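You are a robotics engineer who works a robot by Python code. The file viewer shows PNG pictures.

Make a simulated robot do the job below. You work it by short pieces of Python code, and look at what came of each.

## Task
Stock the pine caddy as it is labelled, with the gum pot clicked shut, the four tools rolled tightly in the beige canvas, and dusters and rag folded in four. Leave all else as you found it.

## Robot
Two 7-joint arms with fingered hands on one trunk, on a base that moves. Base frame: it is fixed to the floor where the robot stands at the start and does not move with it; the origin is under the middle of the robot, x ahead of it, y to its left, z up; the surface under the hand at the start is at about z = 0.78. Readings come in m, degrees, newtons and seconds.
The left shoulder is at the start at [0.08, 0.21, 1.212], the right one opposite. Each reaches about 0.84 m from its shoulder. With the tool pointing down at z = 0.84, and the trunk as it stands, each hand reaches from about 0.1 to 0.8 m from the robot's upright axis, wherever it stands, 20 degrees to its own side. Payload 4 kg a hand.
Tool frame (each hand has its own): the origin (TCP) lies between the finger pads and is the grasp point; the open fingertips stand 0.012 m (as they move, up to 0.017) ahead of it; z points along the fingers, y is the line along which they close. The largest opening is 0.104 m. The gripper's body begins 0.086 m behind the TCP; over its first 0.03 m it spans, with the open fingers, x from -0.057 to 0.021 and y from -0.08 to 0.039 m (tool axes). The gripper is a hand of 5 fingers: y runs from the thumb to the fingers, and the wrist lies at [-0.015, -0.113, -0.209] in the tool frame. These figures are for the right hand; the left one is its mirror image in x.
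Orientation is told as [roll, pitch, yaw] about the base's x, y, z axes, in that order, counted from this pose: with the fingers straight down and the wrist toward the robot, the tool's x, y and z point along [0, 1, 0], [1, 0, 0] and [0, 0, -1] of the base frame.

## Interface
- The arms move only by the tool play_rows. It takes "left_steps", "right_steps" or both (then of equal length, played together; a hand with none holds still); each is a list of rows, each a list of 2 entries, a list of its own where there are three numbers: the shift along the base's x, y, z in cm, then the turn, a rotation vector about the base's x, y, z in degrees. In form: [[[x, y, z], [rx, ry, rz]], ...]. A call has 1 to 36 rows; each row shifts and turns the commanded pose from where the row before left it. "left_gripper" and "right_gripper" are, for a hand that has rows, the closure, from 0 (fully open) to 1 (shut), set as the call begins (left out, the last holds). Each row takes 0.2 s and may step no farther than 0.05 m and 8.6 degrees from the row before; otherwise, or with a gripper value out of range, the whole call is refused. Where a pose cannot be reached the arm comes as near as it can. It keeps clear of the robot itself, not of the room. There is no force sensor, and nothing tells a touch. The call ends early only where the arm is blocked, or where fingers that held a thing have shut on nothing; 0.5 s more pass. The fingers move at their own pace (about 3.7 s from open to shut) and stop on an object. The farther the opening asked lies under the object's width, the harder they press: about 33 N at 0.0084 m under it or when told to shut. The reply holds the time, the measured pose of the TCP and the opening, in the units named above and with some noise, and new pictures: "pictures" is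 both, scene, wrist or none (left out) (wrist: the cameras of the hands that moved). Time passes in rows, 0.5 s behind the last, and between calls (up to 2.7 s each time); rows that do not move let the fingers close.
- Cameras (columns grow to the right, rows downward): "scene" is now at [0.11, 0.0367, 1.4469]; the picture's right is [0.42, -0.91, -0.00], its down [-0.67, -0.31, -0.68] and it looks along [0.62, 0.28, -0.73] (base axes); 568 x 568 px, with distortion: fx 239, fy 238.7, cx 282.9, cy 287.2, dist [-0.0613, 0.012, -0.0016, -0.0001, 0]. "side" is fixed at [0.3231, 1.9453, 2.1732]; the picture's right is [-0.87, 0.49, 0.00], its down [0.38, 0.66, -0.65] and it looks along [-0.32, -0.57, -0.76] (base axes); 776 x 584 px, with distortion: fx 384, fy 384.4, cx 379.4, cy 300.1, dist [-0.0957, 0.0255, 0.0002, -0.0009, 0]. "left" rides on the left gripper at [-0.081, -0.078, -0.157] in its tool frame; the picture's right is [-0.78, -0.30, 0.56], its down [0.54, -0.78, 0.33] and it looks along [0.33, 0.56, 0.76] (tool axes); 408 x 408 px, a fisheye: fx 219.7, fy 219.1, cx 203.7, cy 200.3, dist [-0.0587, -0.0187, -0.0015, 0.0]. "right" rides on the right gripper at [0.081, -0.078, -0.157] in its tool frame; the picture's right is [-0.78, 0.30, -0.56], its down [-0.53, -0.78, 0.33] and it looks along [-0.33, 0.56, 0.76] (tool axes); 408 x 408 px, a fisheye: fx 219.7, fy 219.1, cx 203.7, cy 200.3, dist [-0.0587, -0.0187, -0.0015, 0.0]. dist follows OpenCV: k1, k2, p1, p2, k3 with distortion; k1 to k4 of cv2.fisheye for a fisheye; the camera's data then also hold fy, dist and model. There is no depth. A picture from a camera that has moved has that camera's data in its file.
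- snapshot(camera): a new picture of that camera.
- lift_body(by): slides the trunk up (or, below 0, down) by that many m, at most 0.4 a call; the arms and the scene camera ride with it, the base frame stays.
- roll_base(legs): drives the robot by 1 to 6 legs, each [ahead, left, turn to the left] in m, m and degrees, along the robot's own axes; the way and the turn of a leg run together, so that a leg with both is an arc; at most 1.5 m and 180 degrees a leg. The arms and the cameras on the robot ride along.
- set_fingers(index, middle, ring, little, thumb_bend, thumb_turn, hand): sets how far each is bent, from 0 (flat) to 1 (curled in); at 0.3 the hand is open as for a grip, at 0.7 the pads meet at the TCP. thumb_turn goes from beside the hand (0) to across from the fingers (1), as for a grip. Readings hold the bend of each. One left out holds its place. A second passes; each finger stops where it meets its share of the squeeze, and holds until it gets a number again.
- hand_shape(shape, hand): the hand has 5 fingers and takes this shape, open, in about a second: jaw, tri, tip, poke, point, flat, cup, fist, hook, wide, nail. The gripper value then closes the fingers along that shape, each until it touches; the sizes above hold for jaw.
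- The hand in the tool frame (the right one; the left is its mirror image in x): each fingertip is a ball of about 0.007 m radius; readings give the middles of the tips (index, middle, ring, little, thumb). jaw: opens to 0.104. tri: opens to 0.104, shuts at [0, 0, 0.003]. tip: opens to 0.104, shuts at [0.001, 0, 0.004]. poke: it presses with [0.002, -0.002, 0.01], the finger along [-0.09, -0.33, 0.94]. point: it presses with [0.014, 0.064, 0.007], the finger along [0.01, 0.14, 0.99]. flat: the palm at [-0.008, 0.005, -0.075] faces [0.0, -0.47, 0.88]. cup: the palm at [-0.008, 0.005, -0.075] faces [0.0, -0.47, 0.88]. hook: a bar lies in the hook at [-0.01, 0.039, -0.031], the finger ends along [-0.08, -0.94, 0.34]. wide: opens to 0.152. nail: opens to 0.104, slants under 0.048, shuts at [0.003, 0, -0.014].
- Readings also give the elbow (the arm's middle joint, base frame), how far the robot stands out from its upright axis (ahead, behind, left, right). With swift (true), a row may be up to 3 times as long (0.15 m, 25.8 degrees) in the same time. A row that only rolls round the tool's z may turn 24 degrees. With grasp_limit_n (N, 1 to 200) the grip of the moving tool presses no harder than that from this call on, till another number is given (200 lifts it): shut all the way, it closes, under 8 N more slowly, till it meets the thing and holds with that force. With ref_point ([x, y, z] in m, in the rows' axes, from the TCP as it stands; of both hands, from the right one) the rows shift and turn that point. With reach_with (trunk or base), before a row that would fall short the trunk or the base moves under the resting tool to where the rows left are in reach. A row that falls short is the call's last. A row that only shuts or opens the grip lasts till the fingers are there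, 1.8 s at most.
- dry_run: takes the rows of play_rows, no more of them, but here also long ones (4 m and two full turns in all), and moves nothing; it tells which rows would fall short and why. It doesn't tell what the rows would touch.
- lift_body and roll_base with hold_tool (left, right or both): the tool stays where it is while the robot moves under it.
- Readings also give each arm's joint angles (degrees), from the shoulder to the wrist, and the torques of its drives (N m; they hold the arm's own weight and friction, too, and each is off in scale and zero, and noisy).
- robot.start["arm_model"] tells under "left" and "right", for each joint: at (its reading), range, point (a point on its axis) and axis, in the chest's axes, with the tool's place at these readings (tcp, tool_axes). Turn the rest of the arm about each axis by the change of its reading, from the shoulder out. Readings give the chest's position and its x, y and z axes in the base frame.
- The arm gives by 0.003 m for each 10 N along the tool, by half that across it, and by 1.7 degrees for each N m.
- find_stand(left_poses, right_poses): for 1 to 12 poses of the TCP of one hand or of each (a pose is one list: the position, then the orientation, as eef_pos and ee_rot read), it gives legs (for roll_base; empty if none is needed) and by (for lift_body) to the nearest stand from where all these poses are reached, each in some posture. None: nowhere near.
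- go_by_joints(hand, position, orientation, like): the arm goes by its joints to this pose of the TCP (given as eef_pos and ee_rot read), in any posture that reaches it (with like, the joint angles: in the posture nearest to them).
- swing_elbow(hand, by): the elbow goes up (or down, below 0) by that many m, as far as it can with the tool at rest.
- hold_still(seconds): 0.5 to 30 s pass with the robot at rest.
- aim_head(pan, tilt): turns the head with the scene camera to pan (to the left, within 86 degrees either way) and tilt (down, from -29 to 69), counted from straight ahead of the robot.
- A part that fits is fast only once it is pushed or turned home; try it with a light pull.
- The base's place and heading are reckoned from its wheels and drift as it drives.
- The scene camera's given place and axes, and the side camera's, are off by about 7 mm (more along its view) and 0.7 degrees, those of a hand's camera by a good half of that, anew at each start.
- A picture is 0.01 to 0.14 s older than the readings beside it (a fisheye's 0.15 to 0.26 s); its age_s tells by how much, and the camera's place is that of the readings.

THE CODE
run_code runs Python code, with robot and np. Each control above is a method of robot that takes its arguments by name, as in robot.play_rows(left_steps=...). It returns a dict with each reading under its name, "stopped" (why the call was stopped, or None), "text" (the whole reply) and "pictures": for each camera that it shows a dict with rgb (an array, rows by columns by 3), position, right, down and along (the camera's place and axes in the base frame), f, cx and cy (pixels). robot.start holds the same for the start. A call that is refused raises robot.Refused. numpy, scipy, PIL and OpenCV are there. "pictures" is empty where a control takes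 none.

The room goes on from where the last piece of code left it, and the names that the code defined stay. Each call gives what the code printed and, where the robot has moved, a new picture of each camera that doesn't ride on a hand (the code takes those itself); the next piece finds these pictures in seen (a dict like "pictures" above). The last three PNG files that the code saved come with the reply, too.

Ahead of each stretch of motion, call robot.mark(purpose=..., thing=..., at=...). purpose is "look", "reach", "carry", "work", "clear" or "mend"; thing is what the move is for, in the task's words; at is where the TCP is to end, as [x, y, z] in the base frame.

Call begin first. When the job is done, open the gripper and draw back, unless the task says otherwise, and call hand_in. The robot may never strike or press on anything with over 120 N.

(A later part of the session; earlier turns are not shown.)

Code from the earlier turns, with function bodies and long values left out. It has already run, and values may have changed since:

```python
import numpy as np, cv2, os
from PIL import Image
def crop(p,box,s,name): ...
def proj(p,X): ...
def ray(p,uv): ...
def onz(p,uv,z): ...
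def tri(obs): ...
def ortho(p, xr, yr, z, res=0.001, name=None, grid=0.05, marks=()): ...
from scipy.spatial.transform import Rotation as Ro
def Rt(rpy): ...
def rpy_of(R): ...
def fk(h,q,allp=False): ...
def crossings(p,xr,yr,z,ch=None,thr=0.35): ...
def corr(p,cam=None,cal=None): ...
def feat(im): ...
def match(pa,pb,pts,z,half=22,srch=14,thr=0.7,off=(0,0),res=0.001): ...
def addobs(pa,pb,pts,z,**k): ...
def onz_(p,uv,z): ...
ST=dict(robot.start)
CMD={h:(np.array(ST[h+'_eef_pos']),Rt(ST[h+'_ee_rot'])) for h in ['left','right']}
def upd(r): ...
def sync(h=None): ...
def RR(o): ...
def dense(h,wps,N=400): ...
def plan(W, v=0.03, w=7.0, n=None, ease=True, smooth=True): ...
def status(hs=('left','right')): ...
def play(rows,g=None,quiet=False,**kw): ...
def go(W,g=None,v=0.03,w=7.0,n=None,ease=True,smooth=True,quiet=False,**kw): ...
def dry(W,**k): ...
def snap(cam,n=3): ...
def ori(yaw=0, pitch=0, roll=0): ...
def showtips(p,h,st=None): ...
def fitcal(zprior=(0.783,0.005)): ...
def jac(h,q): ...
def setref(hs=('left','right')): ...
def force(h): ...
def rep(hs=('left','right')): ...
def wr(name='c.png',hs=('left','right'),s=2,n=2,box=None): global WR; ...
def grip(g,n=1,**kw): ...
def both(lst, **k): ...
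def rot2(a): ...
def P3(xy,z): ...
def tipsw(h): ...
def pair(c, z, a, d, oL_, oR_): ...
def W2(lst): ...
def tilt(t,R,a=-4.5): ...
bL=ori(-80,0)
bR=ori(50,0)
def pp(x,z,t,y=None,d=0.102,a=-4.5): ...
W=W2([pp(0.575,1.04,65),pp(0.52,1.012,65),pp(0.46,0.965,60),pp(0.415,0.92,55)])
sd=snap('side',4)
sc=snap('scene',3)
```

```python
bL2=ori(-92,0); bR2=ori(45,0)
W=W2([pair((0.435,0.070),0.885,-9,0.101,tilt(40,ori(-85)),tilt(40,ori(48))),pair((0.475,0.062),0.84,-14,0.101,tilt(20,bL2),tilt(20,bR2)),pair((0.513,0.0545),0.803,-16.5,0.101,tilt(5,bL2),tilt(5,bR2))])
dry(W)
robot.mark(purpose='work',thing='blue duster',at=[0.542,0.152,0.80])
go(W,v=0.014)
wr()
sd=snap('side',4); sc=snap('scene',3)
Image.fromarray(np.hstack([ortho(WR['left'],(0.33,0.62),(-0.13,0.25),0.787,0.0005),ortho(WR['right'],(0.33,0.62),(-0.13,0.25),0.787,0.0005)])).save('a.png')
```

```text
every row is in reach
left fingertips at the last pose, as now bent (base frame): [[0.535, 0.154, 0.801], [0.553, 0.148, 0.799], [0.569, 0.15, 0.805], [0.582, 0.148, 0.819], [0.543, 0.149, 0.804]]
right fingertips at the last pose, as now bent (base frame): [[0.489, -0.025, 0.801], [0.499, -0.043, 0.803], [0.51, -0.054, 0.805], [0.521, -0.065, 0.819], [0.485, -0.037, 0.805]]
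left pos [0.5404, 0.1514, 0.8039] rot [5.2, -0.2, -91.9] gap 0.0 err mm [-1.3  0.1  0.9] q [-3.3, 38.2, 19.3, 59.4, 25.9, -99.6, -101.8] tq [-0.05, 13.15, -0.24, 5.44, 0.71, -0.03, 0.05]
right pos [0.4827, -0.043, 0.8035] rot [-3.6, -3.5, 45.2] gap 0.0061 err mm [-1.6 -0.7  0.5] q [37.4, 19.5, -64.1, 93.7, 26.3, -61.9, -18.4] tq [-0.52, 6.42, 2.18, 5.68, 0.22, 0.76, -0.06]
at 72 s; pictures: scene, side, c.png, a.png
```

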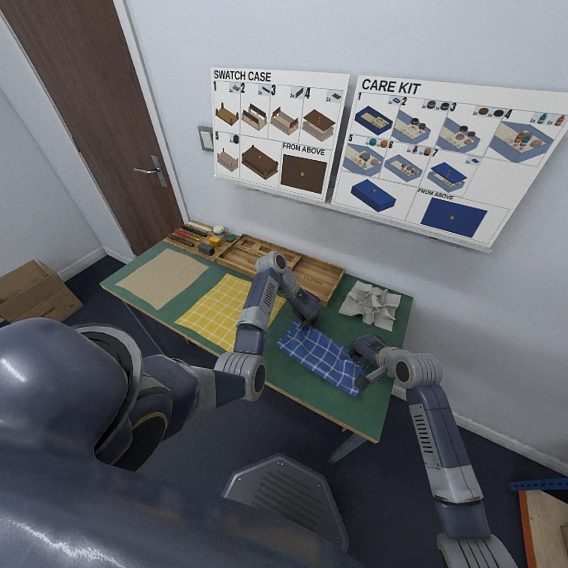

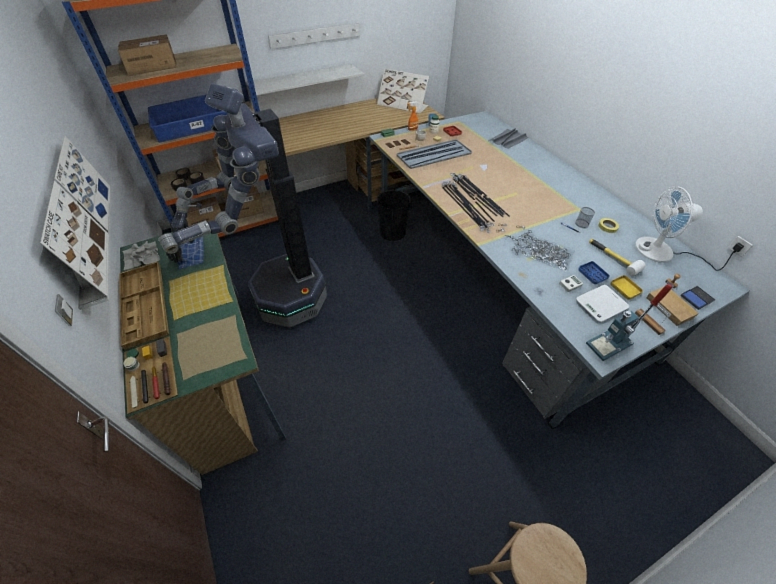

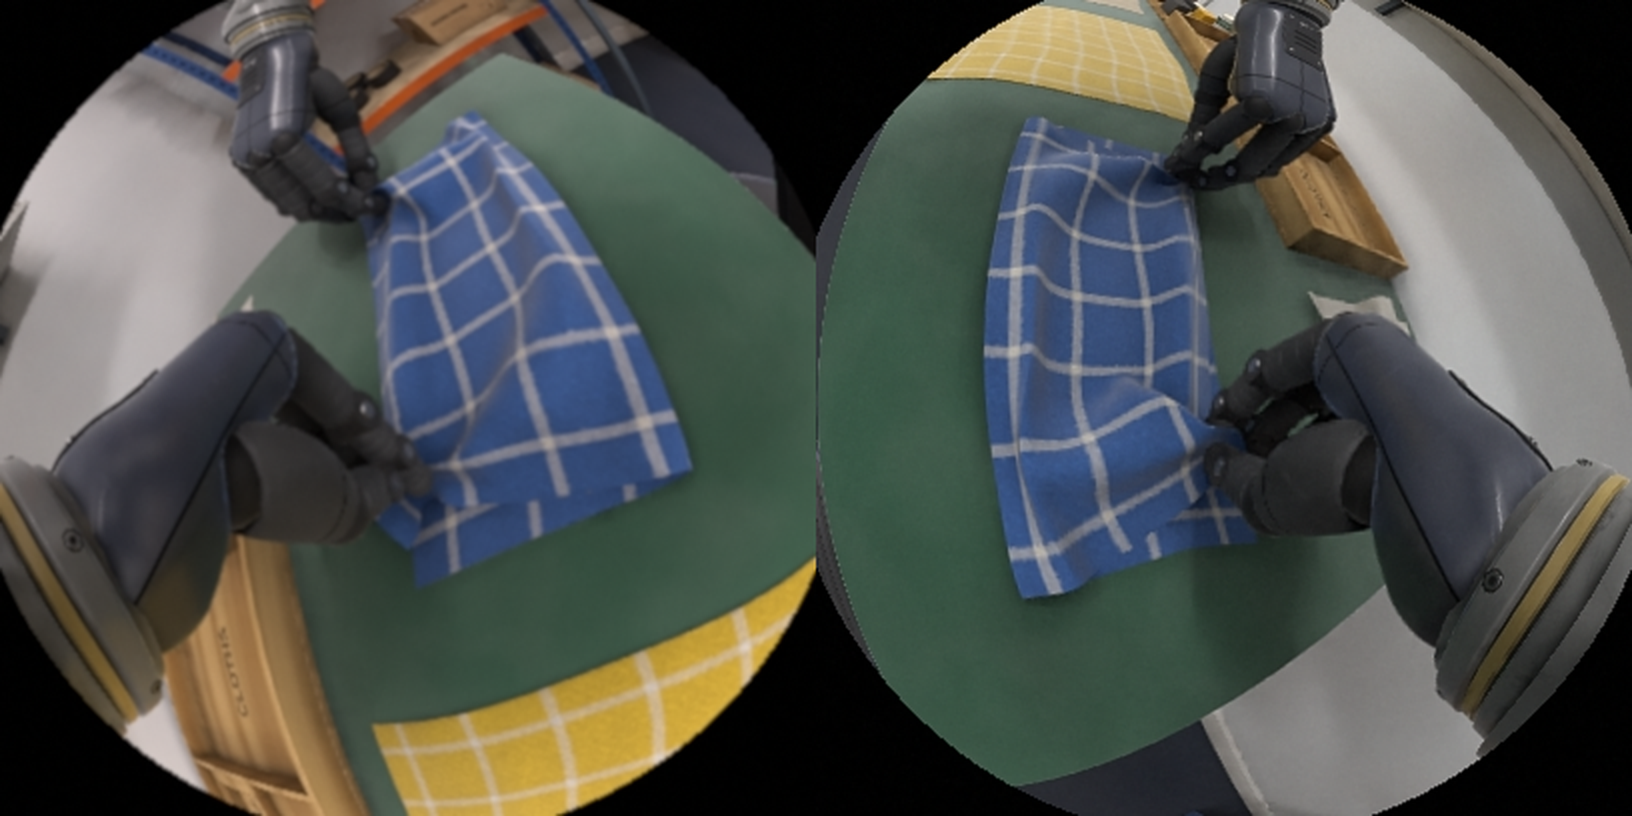

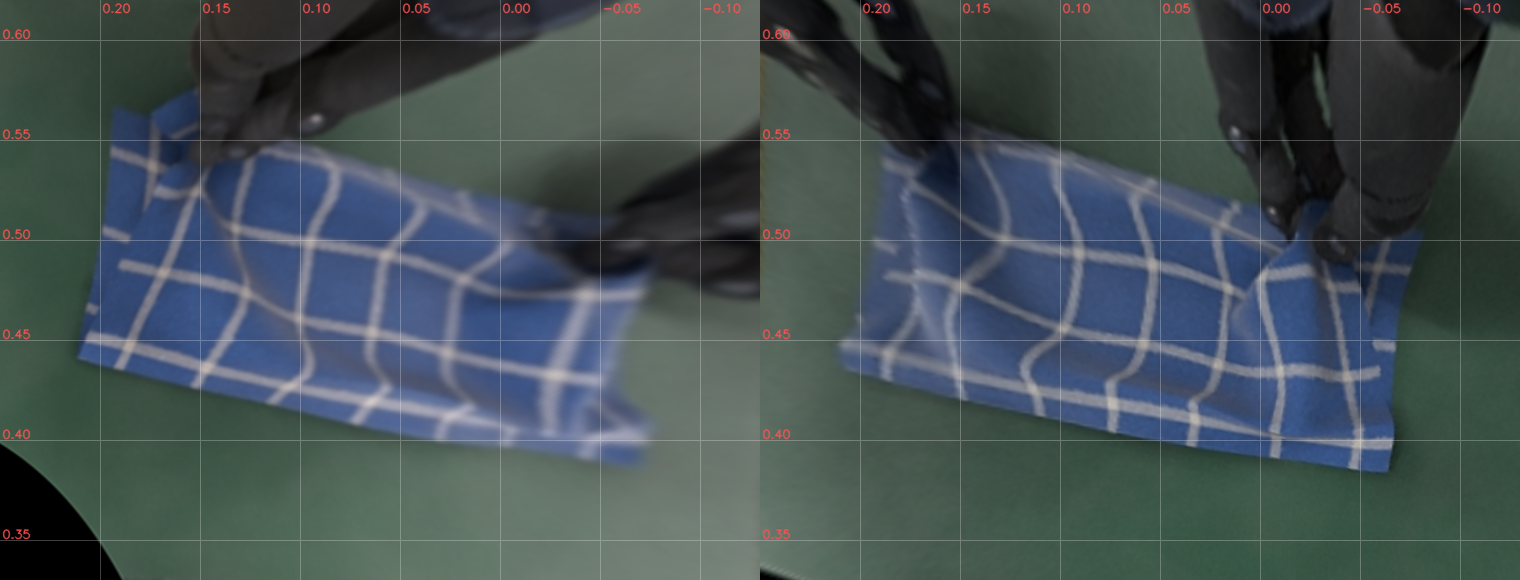

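```python
pL=CMD['left'][0].copy(); pR=CMD['right'][0].copy()
go({'left':[(pL+[0.001,0.010,-0.004],None)],'right':[(pR+[0.001,0.001,-0.004],None)]},v=0.005,quiet=True)
pL=CMD['left'][0].copy(); pR=CMD['right'][0].copy()
robot.mark(purpose='clear',thing='blue duster',at=[0.54,0.18,0.86])
go({'left':[(pL+[0,0.006,0],None)],'right':[(pR+[0,-0.006,0],None)]},g={'left':0.55,'right':0.55},n=9,quiet=True)
go({'left':[(pL+[0,0.012,0.06],None)],'right':[(pR+[0,-0.012,0.06],None)]},v=0.015,quiet=True)
wr()
sc=snap('scene',3)
Image.fromarray(np.hstack([ortho(WR['left'],(0.33,0.62),(-0.13,0.25),0.787,0.0005),ortho(WR['right'],(0.33,0.62),(-0.13,0.25),0.787,0.0005)])).save('a.png')
```

```text
at 78 s; pictures: scene, side, c.png, a.png
```

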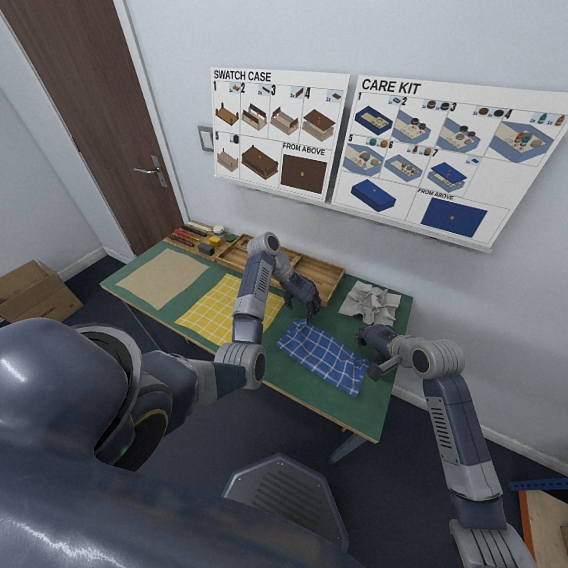

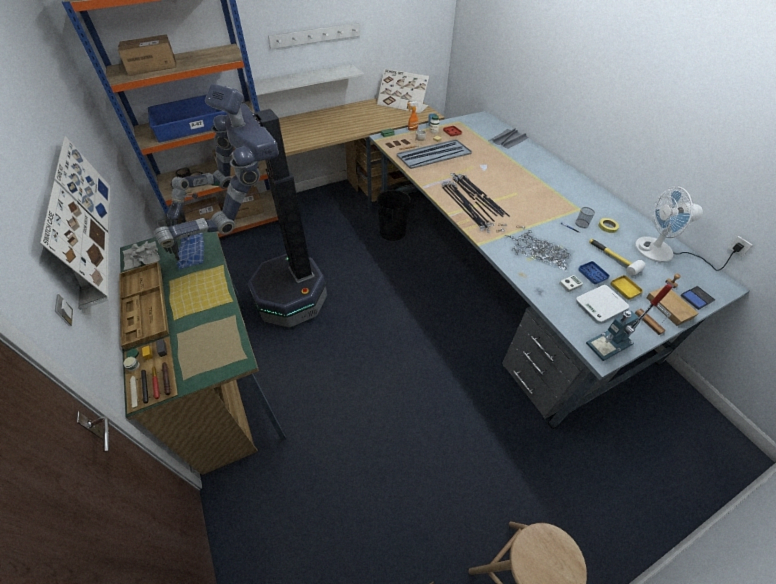

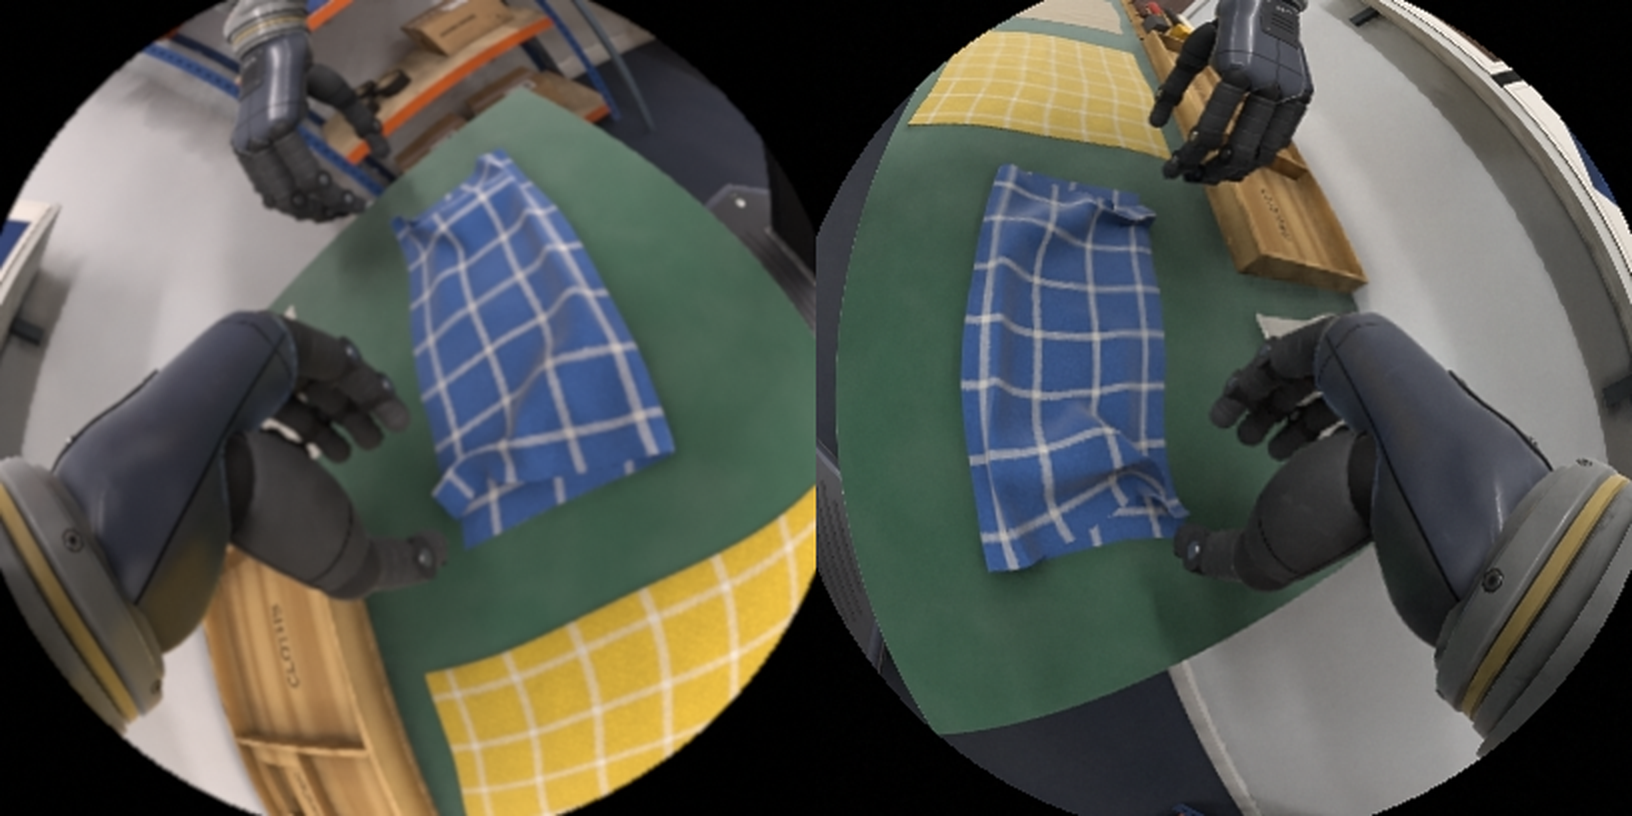

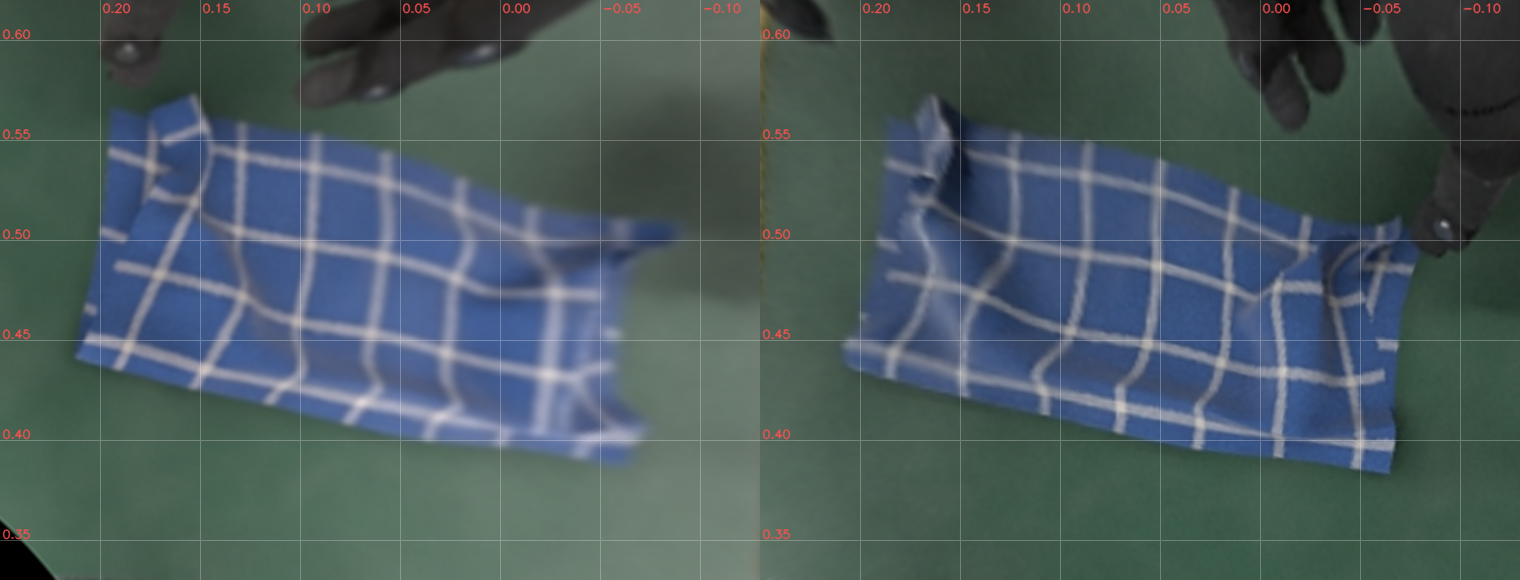

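```python
def tcp_for(h,tipi,pt,R):
    return np.asarray(pt,float)-R@np.array(ST[h+'_fingertips'][tipi])
oL=ori(-92,12); oR=ori(55,12)
zc=0.7855+0.0075
Ls=[(0.548,0.158,0.825),(0.549,0.162,zc+0.003),(0.551,0.172,zc),(0.555,0.193,zc),(0.556,0.20,0.83)]
Rs=[(0.492,-0.04,0.825),(0.492,-0.045,zc+0.003),(0.491,-0.056,zc),(0.490,-0.077,zc),(0.49,-0.085,0.83)]
robot.mark(purpose='work',thing='blue duster',at=[0.555,0.16,0.80])
W={'left':[(tcp_for('left',4,p,oL),oL) for p in Ls],'right':[(tcp_for('right',4,p,oR),oR) for p in Rs]}
go({h:W[h][:1] for h in W},v=0.015,quiet=True)
go({h:W[h][1:] for h in W},v=0.007,ease=False,quiet=True)
wr()
Image.fromarray(np.hstack([ortho(WR['left'],(0.33,0.62),(-0.13,0.25),0.787,0.0005),ortho(WR['right'],(0.33,0.62),(-0.13,0.25),0.787,0.0005)])).save('a.png')
```

```text
at 83 s; pictures: scene, side, c.png, a.png
```

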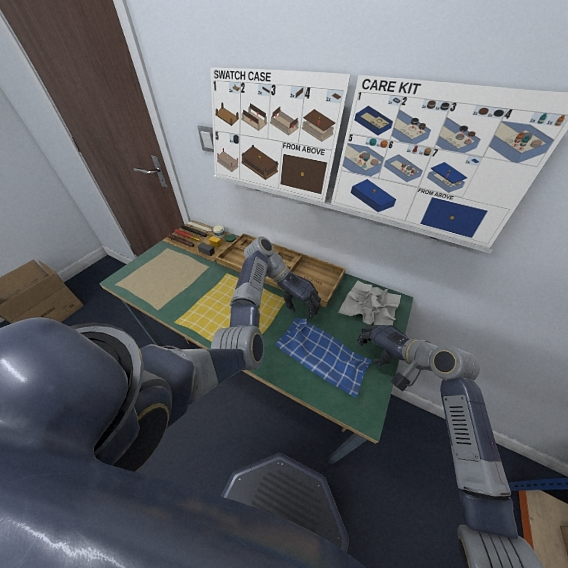

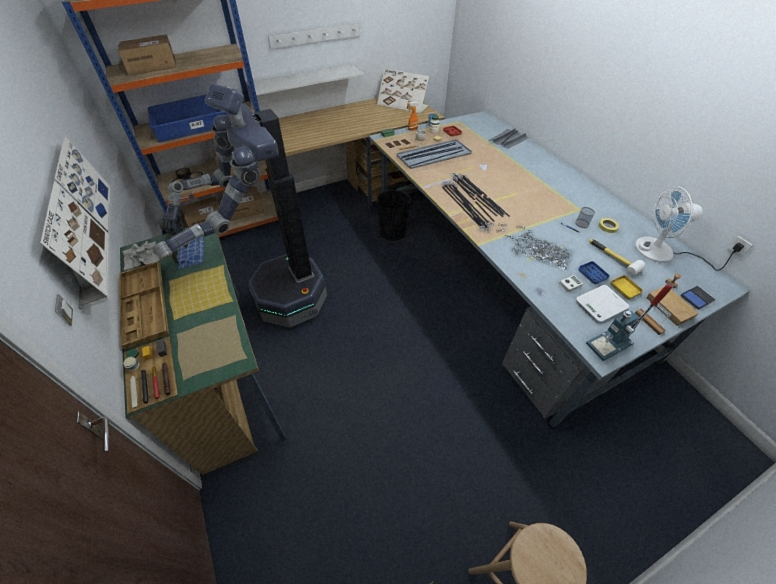

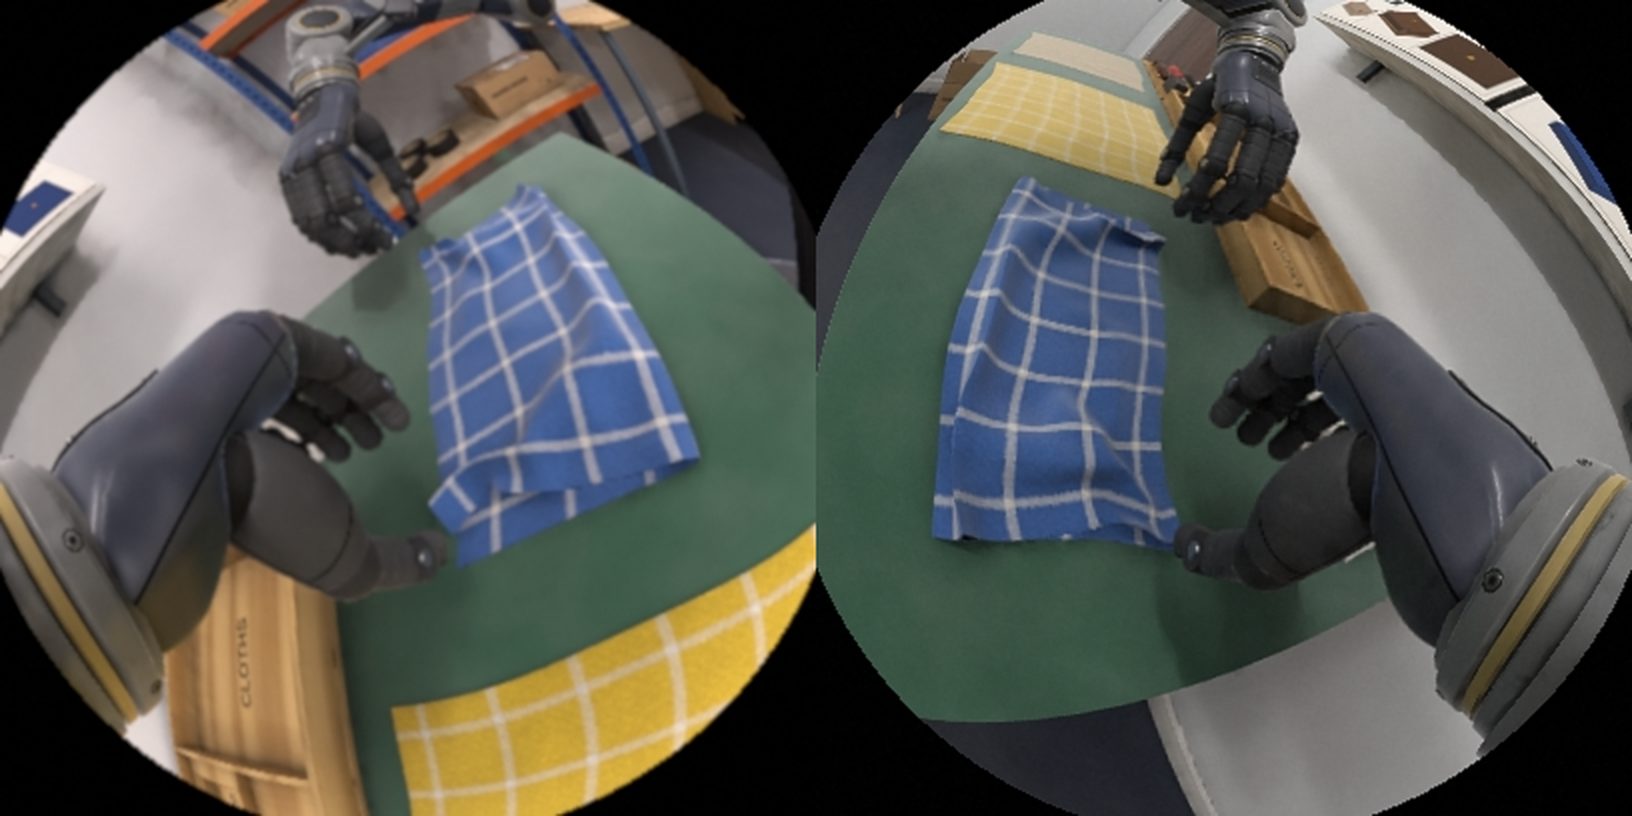

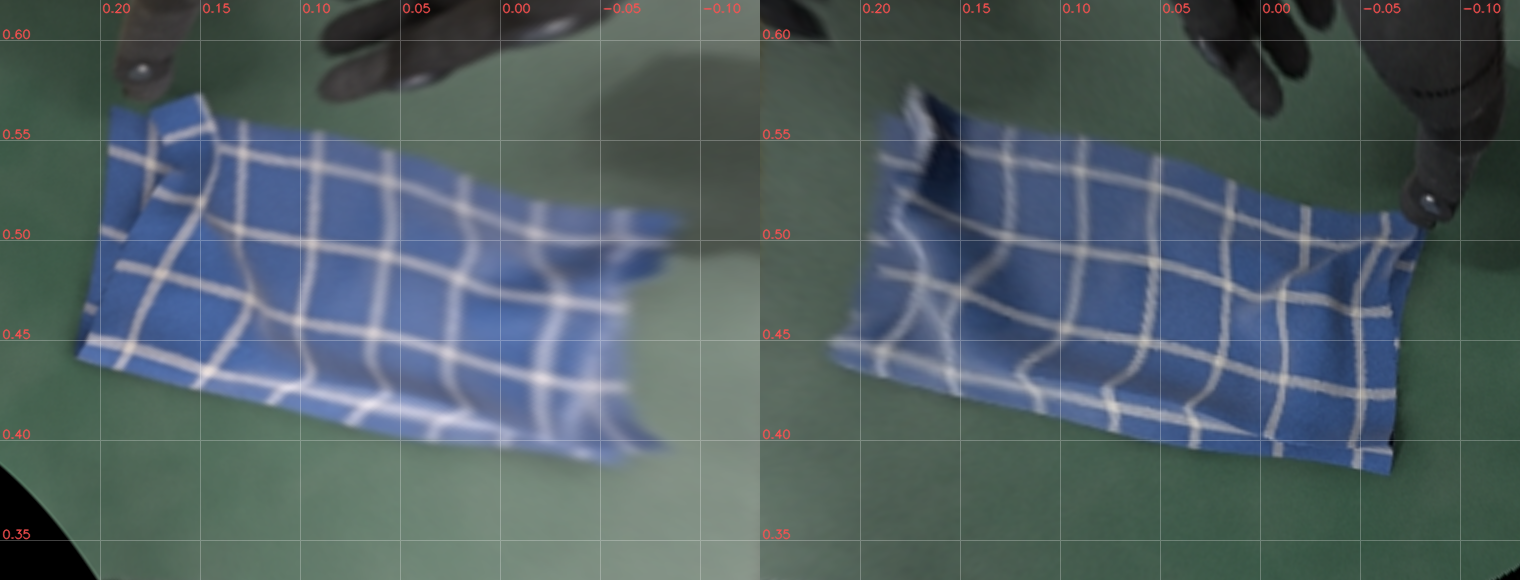

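```python
wr(n=5)
crop(WR['left'],(190,200,290,300),9,'a.png'); crop(WR['right'],(110,80,200,150),10,'b.png')
print(tri([(WR['left'],(429/2,503/2)),(WR['right'],((1163-816)/2,238/2))]))
print(tipsw('left'))
```

```text
(array([0.5659, 0.1588, 0.7971]), [array([ 1.2, -0.1]), array([ 0.7, -0. ])])
[[0.54661239 0.13881074 0.84209609]
 [0.5633796  0.13753393 0.84207468]
 [0.58087388 0.13730884 0.84663096]
 [0.59397177 0.13767618 0.85905876]
 [0.5547108  0.1990247  0.83068934]]
at 83 s; pictures: c.png, a.png, b.png
```

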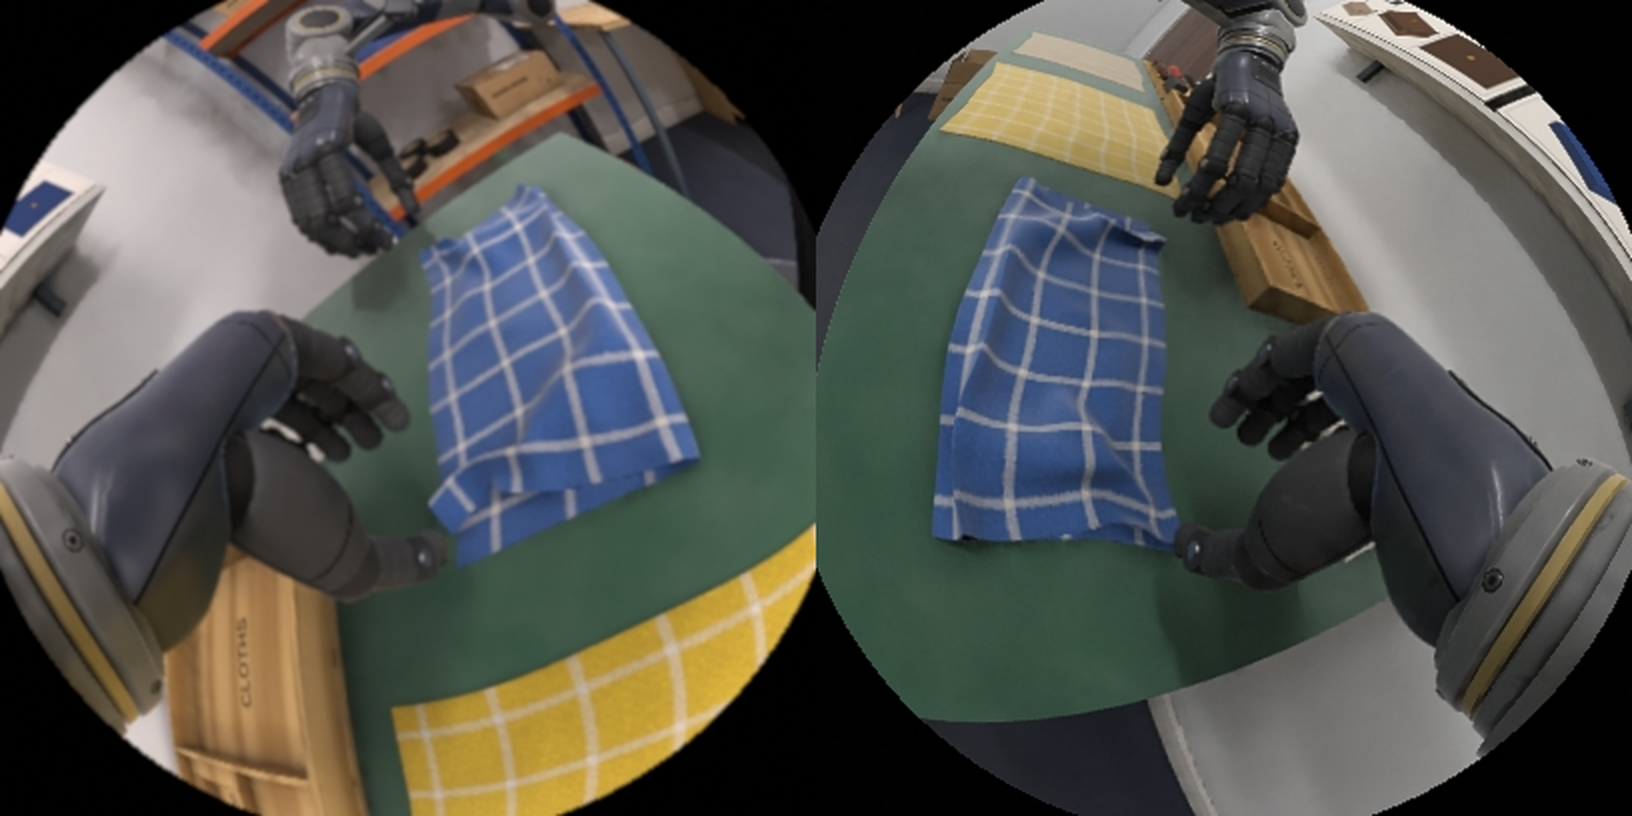

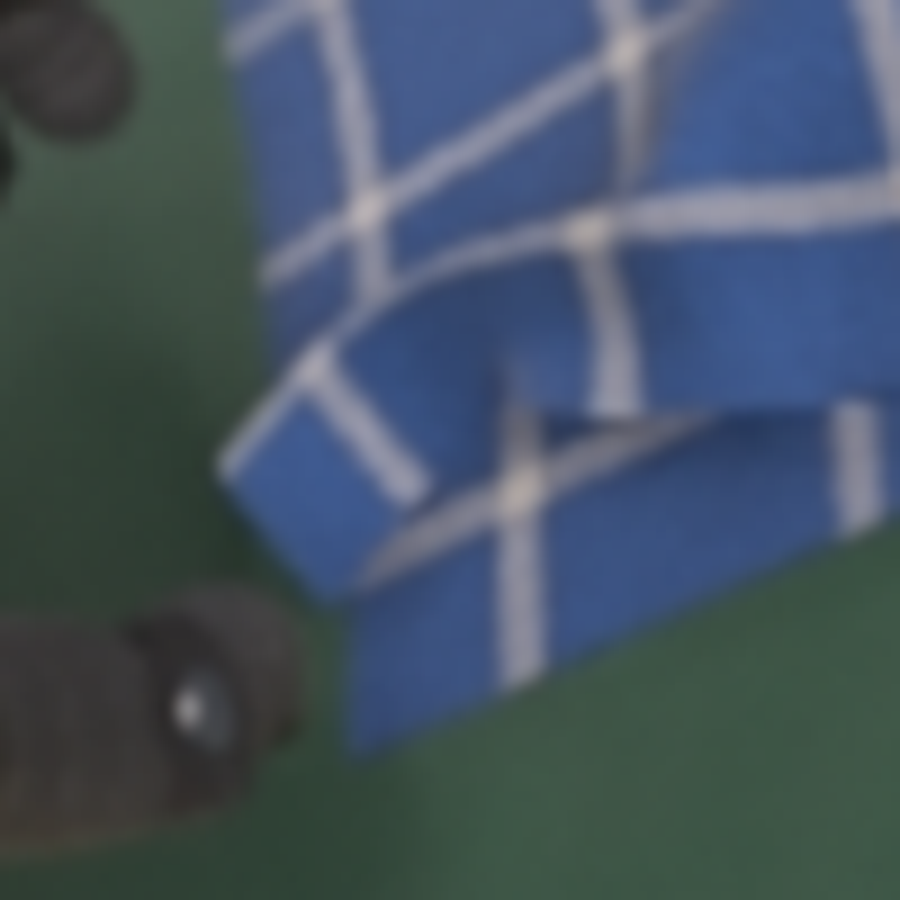

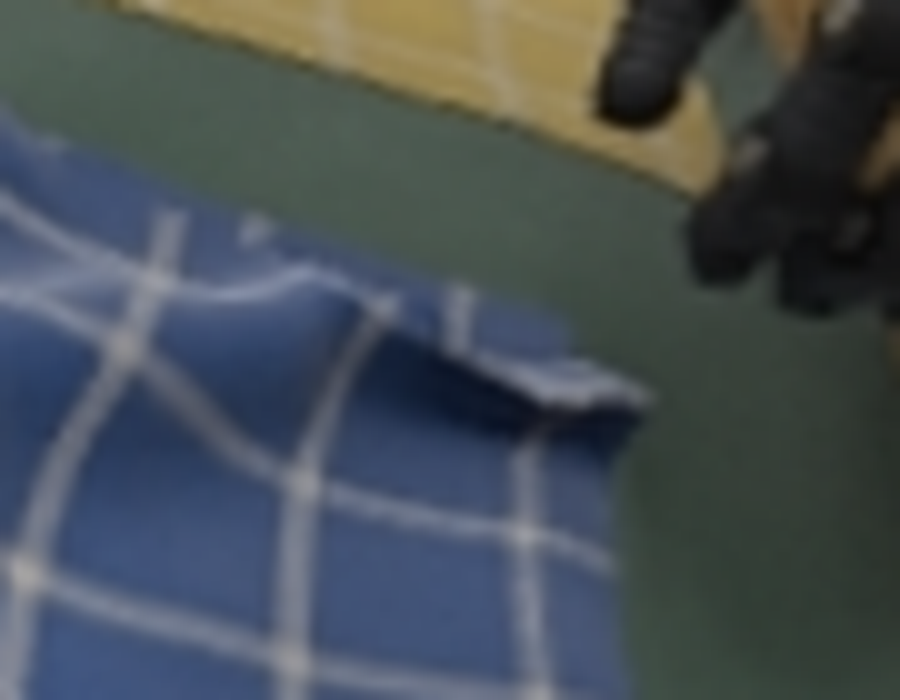

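```python
g0=np.array([0.502,0.148]); YW=79
u=np.array([-np.cos(np.radians(YW)),-np.sin(np.radians(YW))])
g1=g0+u*0.168; print(g1)
Wl=[(np.array([0.55,0.22,0.88]),ori(-70,10)),(np.array([0.50,0.36,0.92]),ori(-25,10)),(np.array([0.50,0.38,0.92]),ori(-20,10))]
Wr=[(np.array([0.49,-0.03,0.86]),ori(62,8)),(P3(g0+u*0.03,0.85),ori(YW,3)),(P3(g0,0.825),ori(YW,2))]
dry({'left':Wl,'right':Wr})
fold=[(P3(g0,0.79),ori(YW,2)),(P3(g0+u*0.015,0.825),ori(YW,8)),(P3(g0+u*0.07,0.855),ori(YW,22)),(P3(g0+u*0.13,0.842),ori(YW,35)),(P3(g1,0.814),ori(YW,40))]
dry({'left':Wl+[Wl[-1]]*5,'right':Wr+fold})
```

```text
[ 0.46994409 -0.01691337]
every row is in reach
left fingertips at the last pose, as now bent (base frame): [[0.525, 0.363, 0.921], [0.532, 0.379, 0.922], [0.537, 0.395, 0.926], [0.542, 0.408, 0.938], [0.47, 0.39, 0.912]]
right fingertips at the last pose, as now bent (base frame): [[0.501, 0.179, 0.822], [0.517, 0.176, 0.822], [0.534, 0.173, 0.825], [0.548, 0.171, 0.838], [0.495, 0.117, 0.821]]
every row is in reach
left fingertips at the last pose, as now bent (base frame): [[0.525, 0.363, 0.922], [0.532, 0.379, 0.922], [0.537, 0.395, 0.926], [0.542, 0.408, 0.938], [0.47, 0.39, 0.912]]
right fingertips at the last pose, as now bent (base frame): [[0.467, 0.01, 0.831], [0.484, 0.006, 0.831], [0.5, 0.001, 0.833], [0.513, -0.008, 0.845], [0.464, -0.039, 0.792]]
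at 83 s; pictures: scene, side
```

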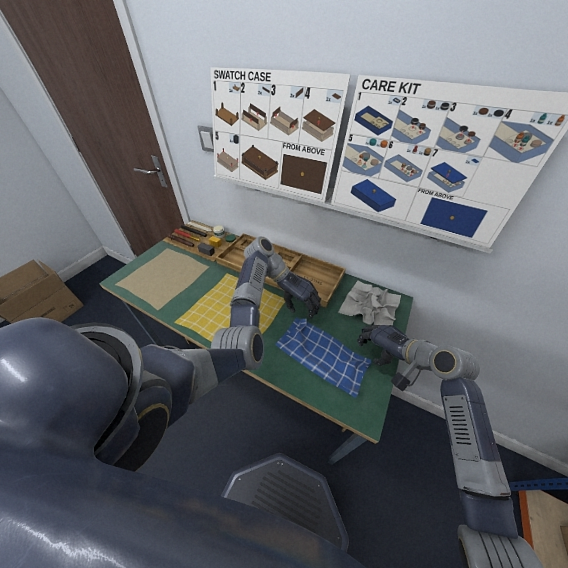

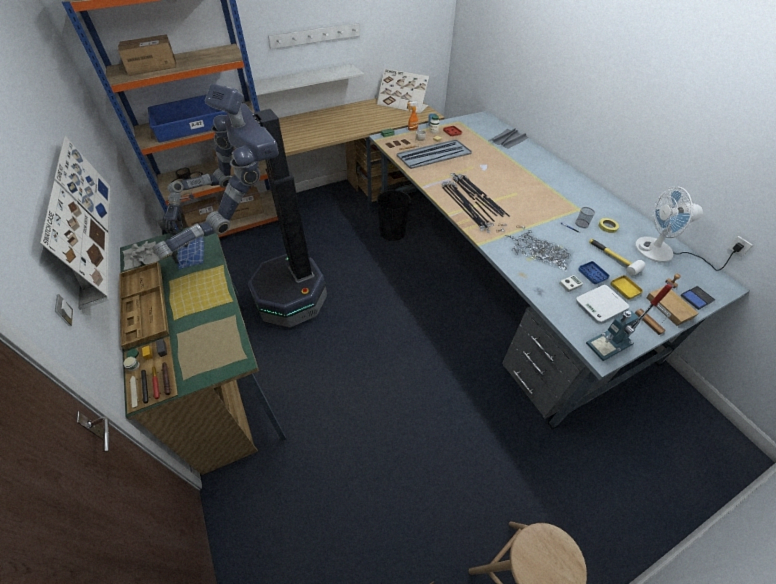

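```python
g0=np.array([0.496,0.147])
Wl=[(np.array([0.55,0.21,0.875]),ori(-85,10)),(np.array([0.52,0.31,0.90]),ori(-65,10)),(np.array([0.52,0.32,0.90]),ori(-60,10))]
Wr=[(np.array([0.49,-0.03,0.855]),ori(62,8)),(P3(g0+u*0.03,0.845),ori(YW,3)),(P3(g0,0.805),ori(YW,2))]
robot.mark(purpose='reach',thing='blue duster',at=[*g0,0.79])
go({'left':Wl,'right':Wr},v=0.025); setref()
go({'right':[(P3(g0,0.7905),None)]},v=0.005,quiet=True); rep(['right'])
wr('a.png')
robot.mark(purpose='work',thing='blue duster',at=[0.465,-0.02,0.814])
grip({'right':1},1); rep(['right'])
wr('b.png')
go({'right':[(P3(g0+u*0.015,0.828),ori(YW,8))]},v=0.012,quiet=True); rep(['right'])
wr()
```

```text
left pos [0.5186, 0.319, 0.9002] rot [0.0, -10.1, -59.8] gap 0.0468 err mm [-1.4 -1.   0.2] q [15.9, 41.5, 29.1, 71.7, 30.5, -113.0, -86.0] tq [-0.51, 11.9, -0.52, 5.21, 0.98, 0.03, 0.03]
right pos [0.4945, 0.1472, 0.8048] rot [0.1, -1.8, 79.1] gap 0.0472 err mm [-1.5  0.2 -0.2] q [-4.2, 48.4, -57.8, 56.9, 61.5, -55.4, -37.0] tq [-0.11, 12.76, 3.54, 4.4, 0.46, 0.7, -0.06]
r cmd z 0.7905 err [-1.6  0.7  3.4] F [-0.3 -0.7  3.9] gap 0.0475 tipz [  4.5   4.5   0.5 -11.6   3.1] tipy [ 30.7  31.   30.6  33.3 -31.5]
r cmd z 0.7905 err [-1.1  0.6  2.6] F [-0.4 -0.3  4. ] gap 0.0 tipz [  3.5   3.2   1.7 -12.    1.5] tipy [ -1.   -3.8  -0.8   1.1 -12.9]
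r cmd z 0.8280 err [-0.5  0.   0.2] F [ 0.8 -0.3  0.7] gap 0.0 tipz [  3.4   3.6   1.7 -12.    0.6] tipy [  0.1  -2.2  -0.8   1.1 -11.5]
at 92 s; pictures: scene, side, a.png, b.png, c.png
```

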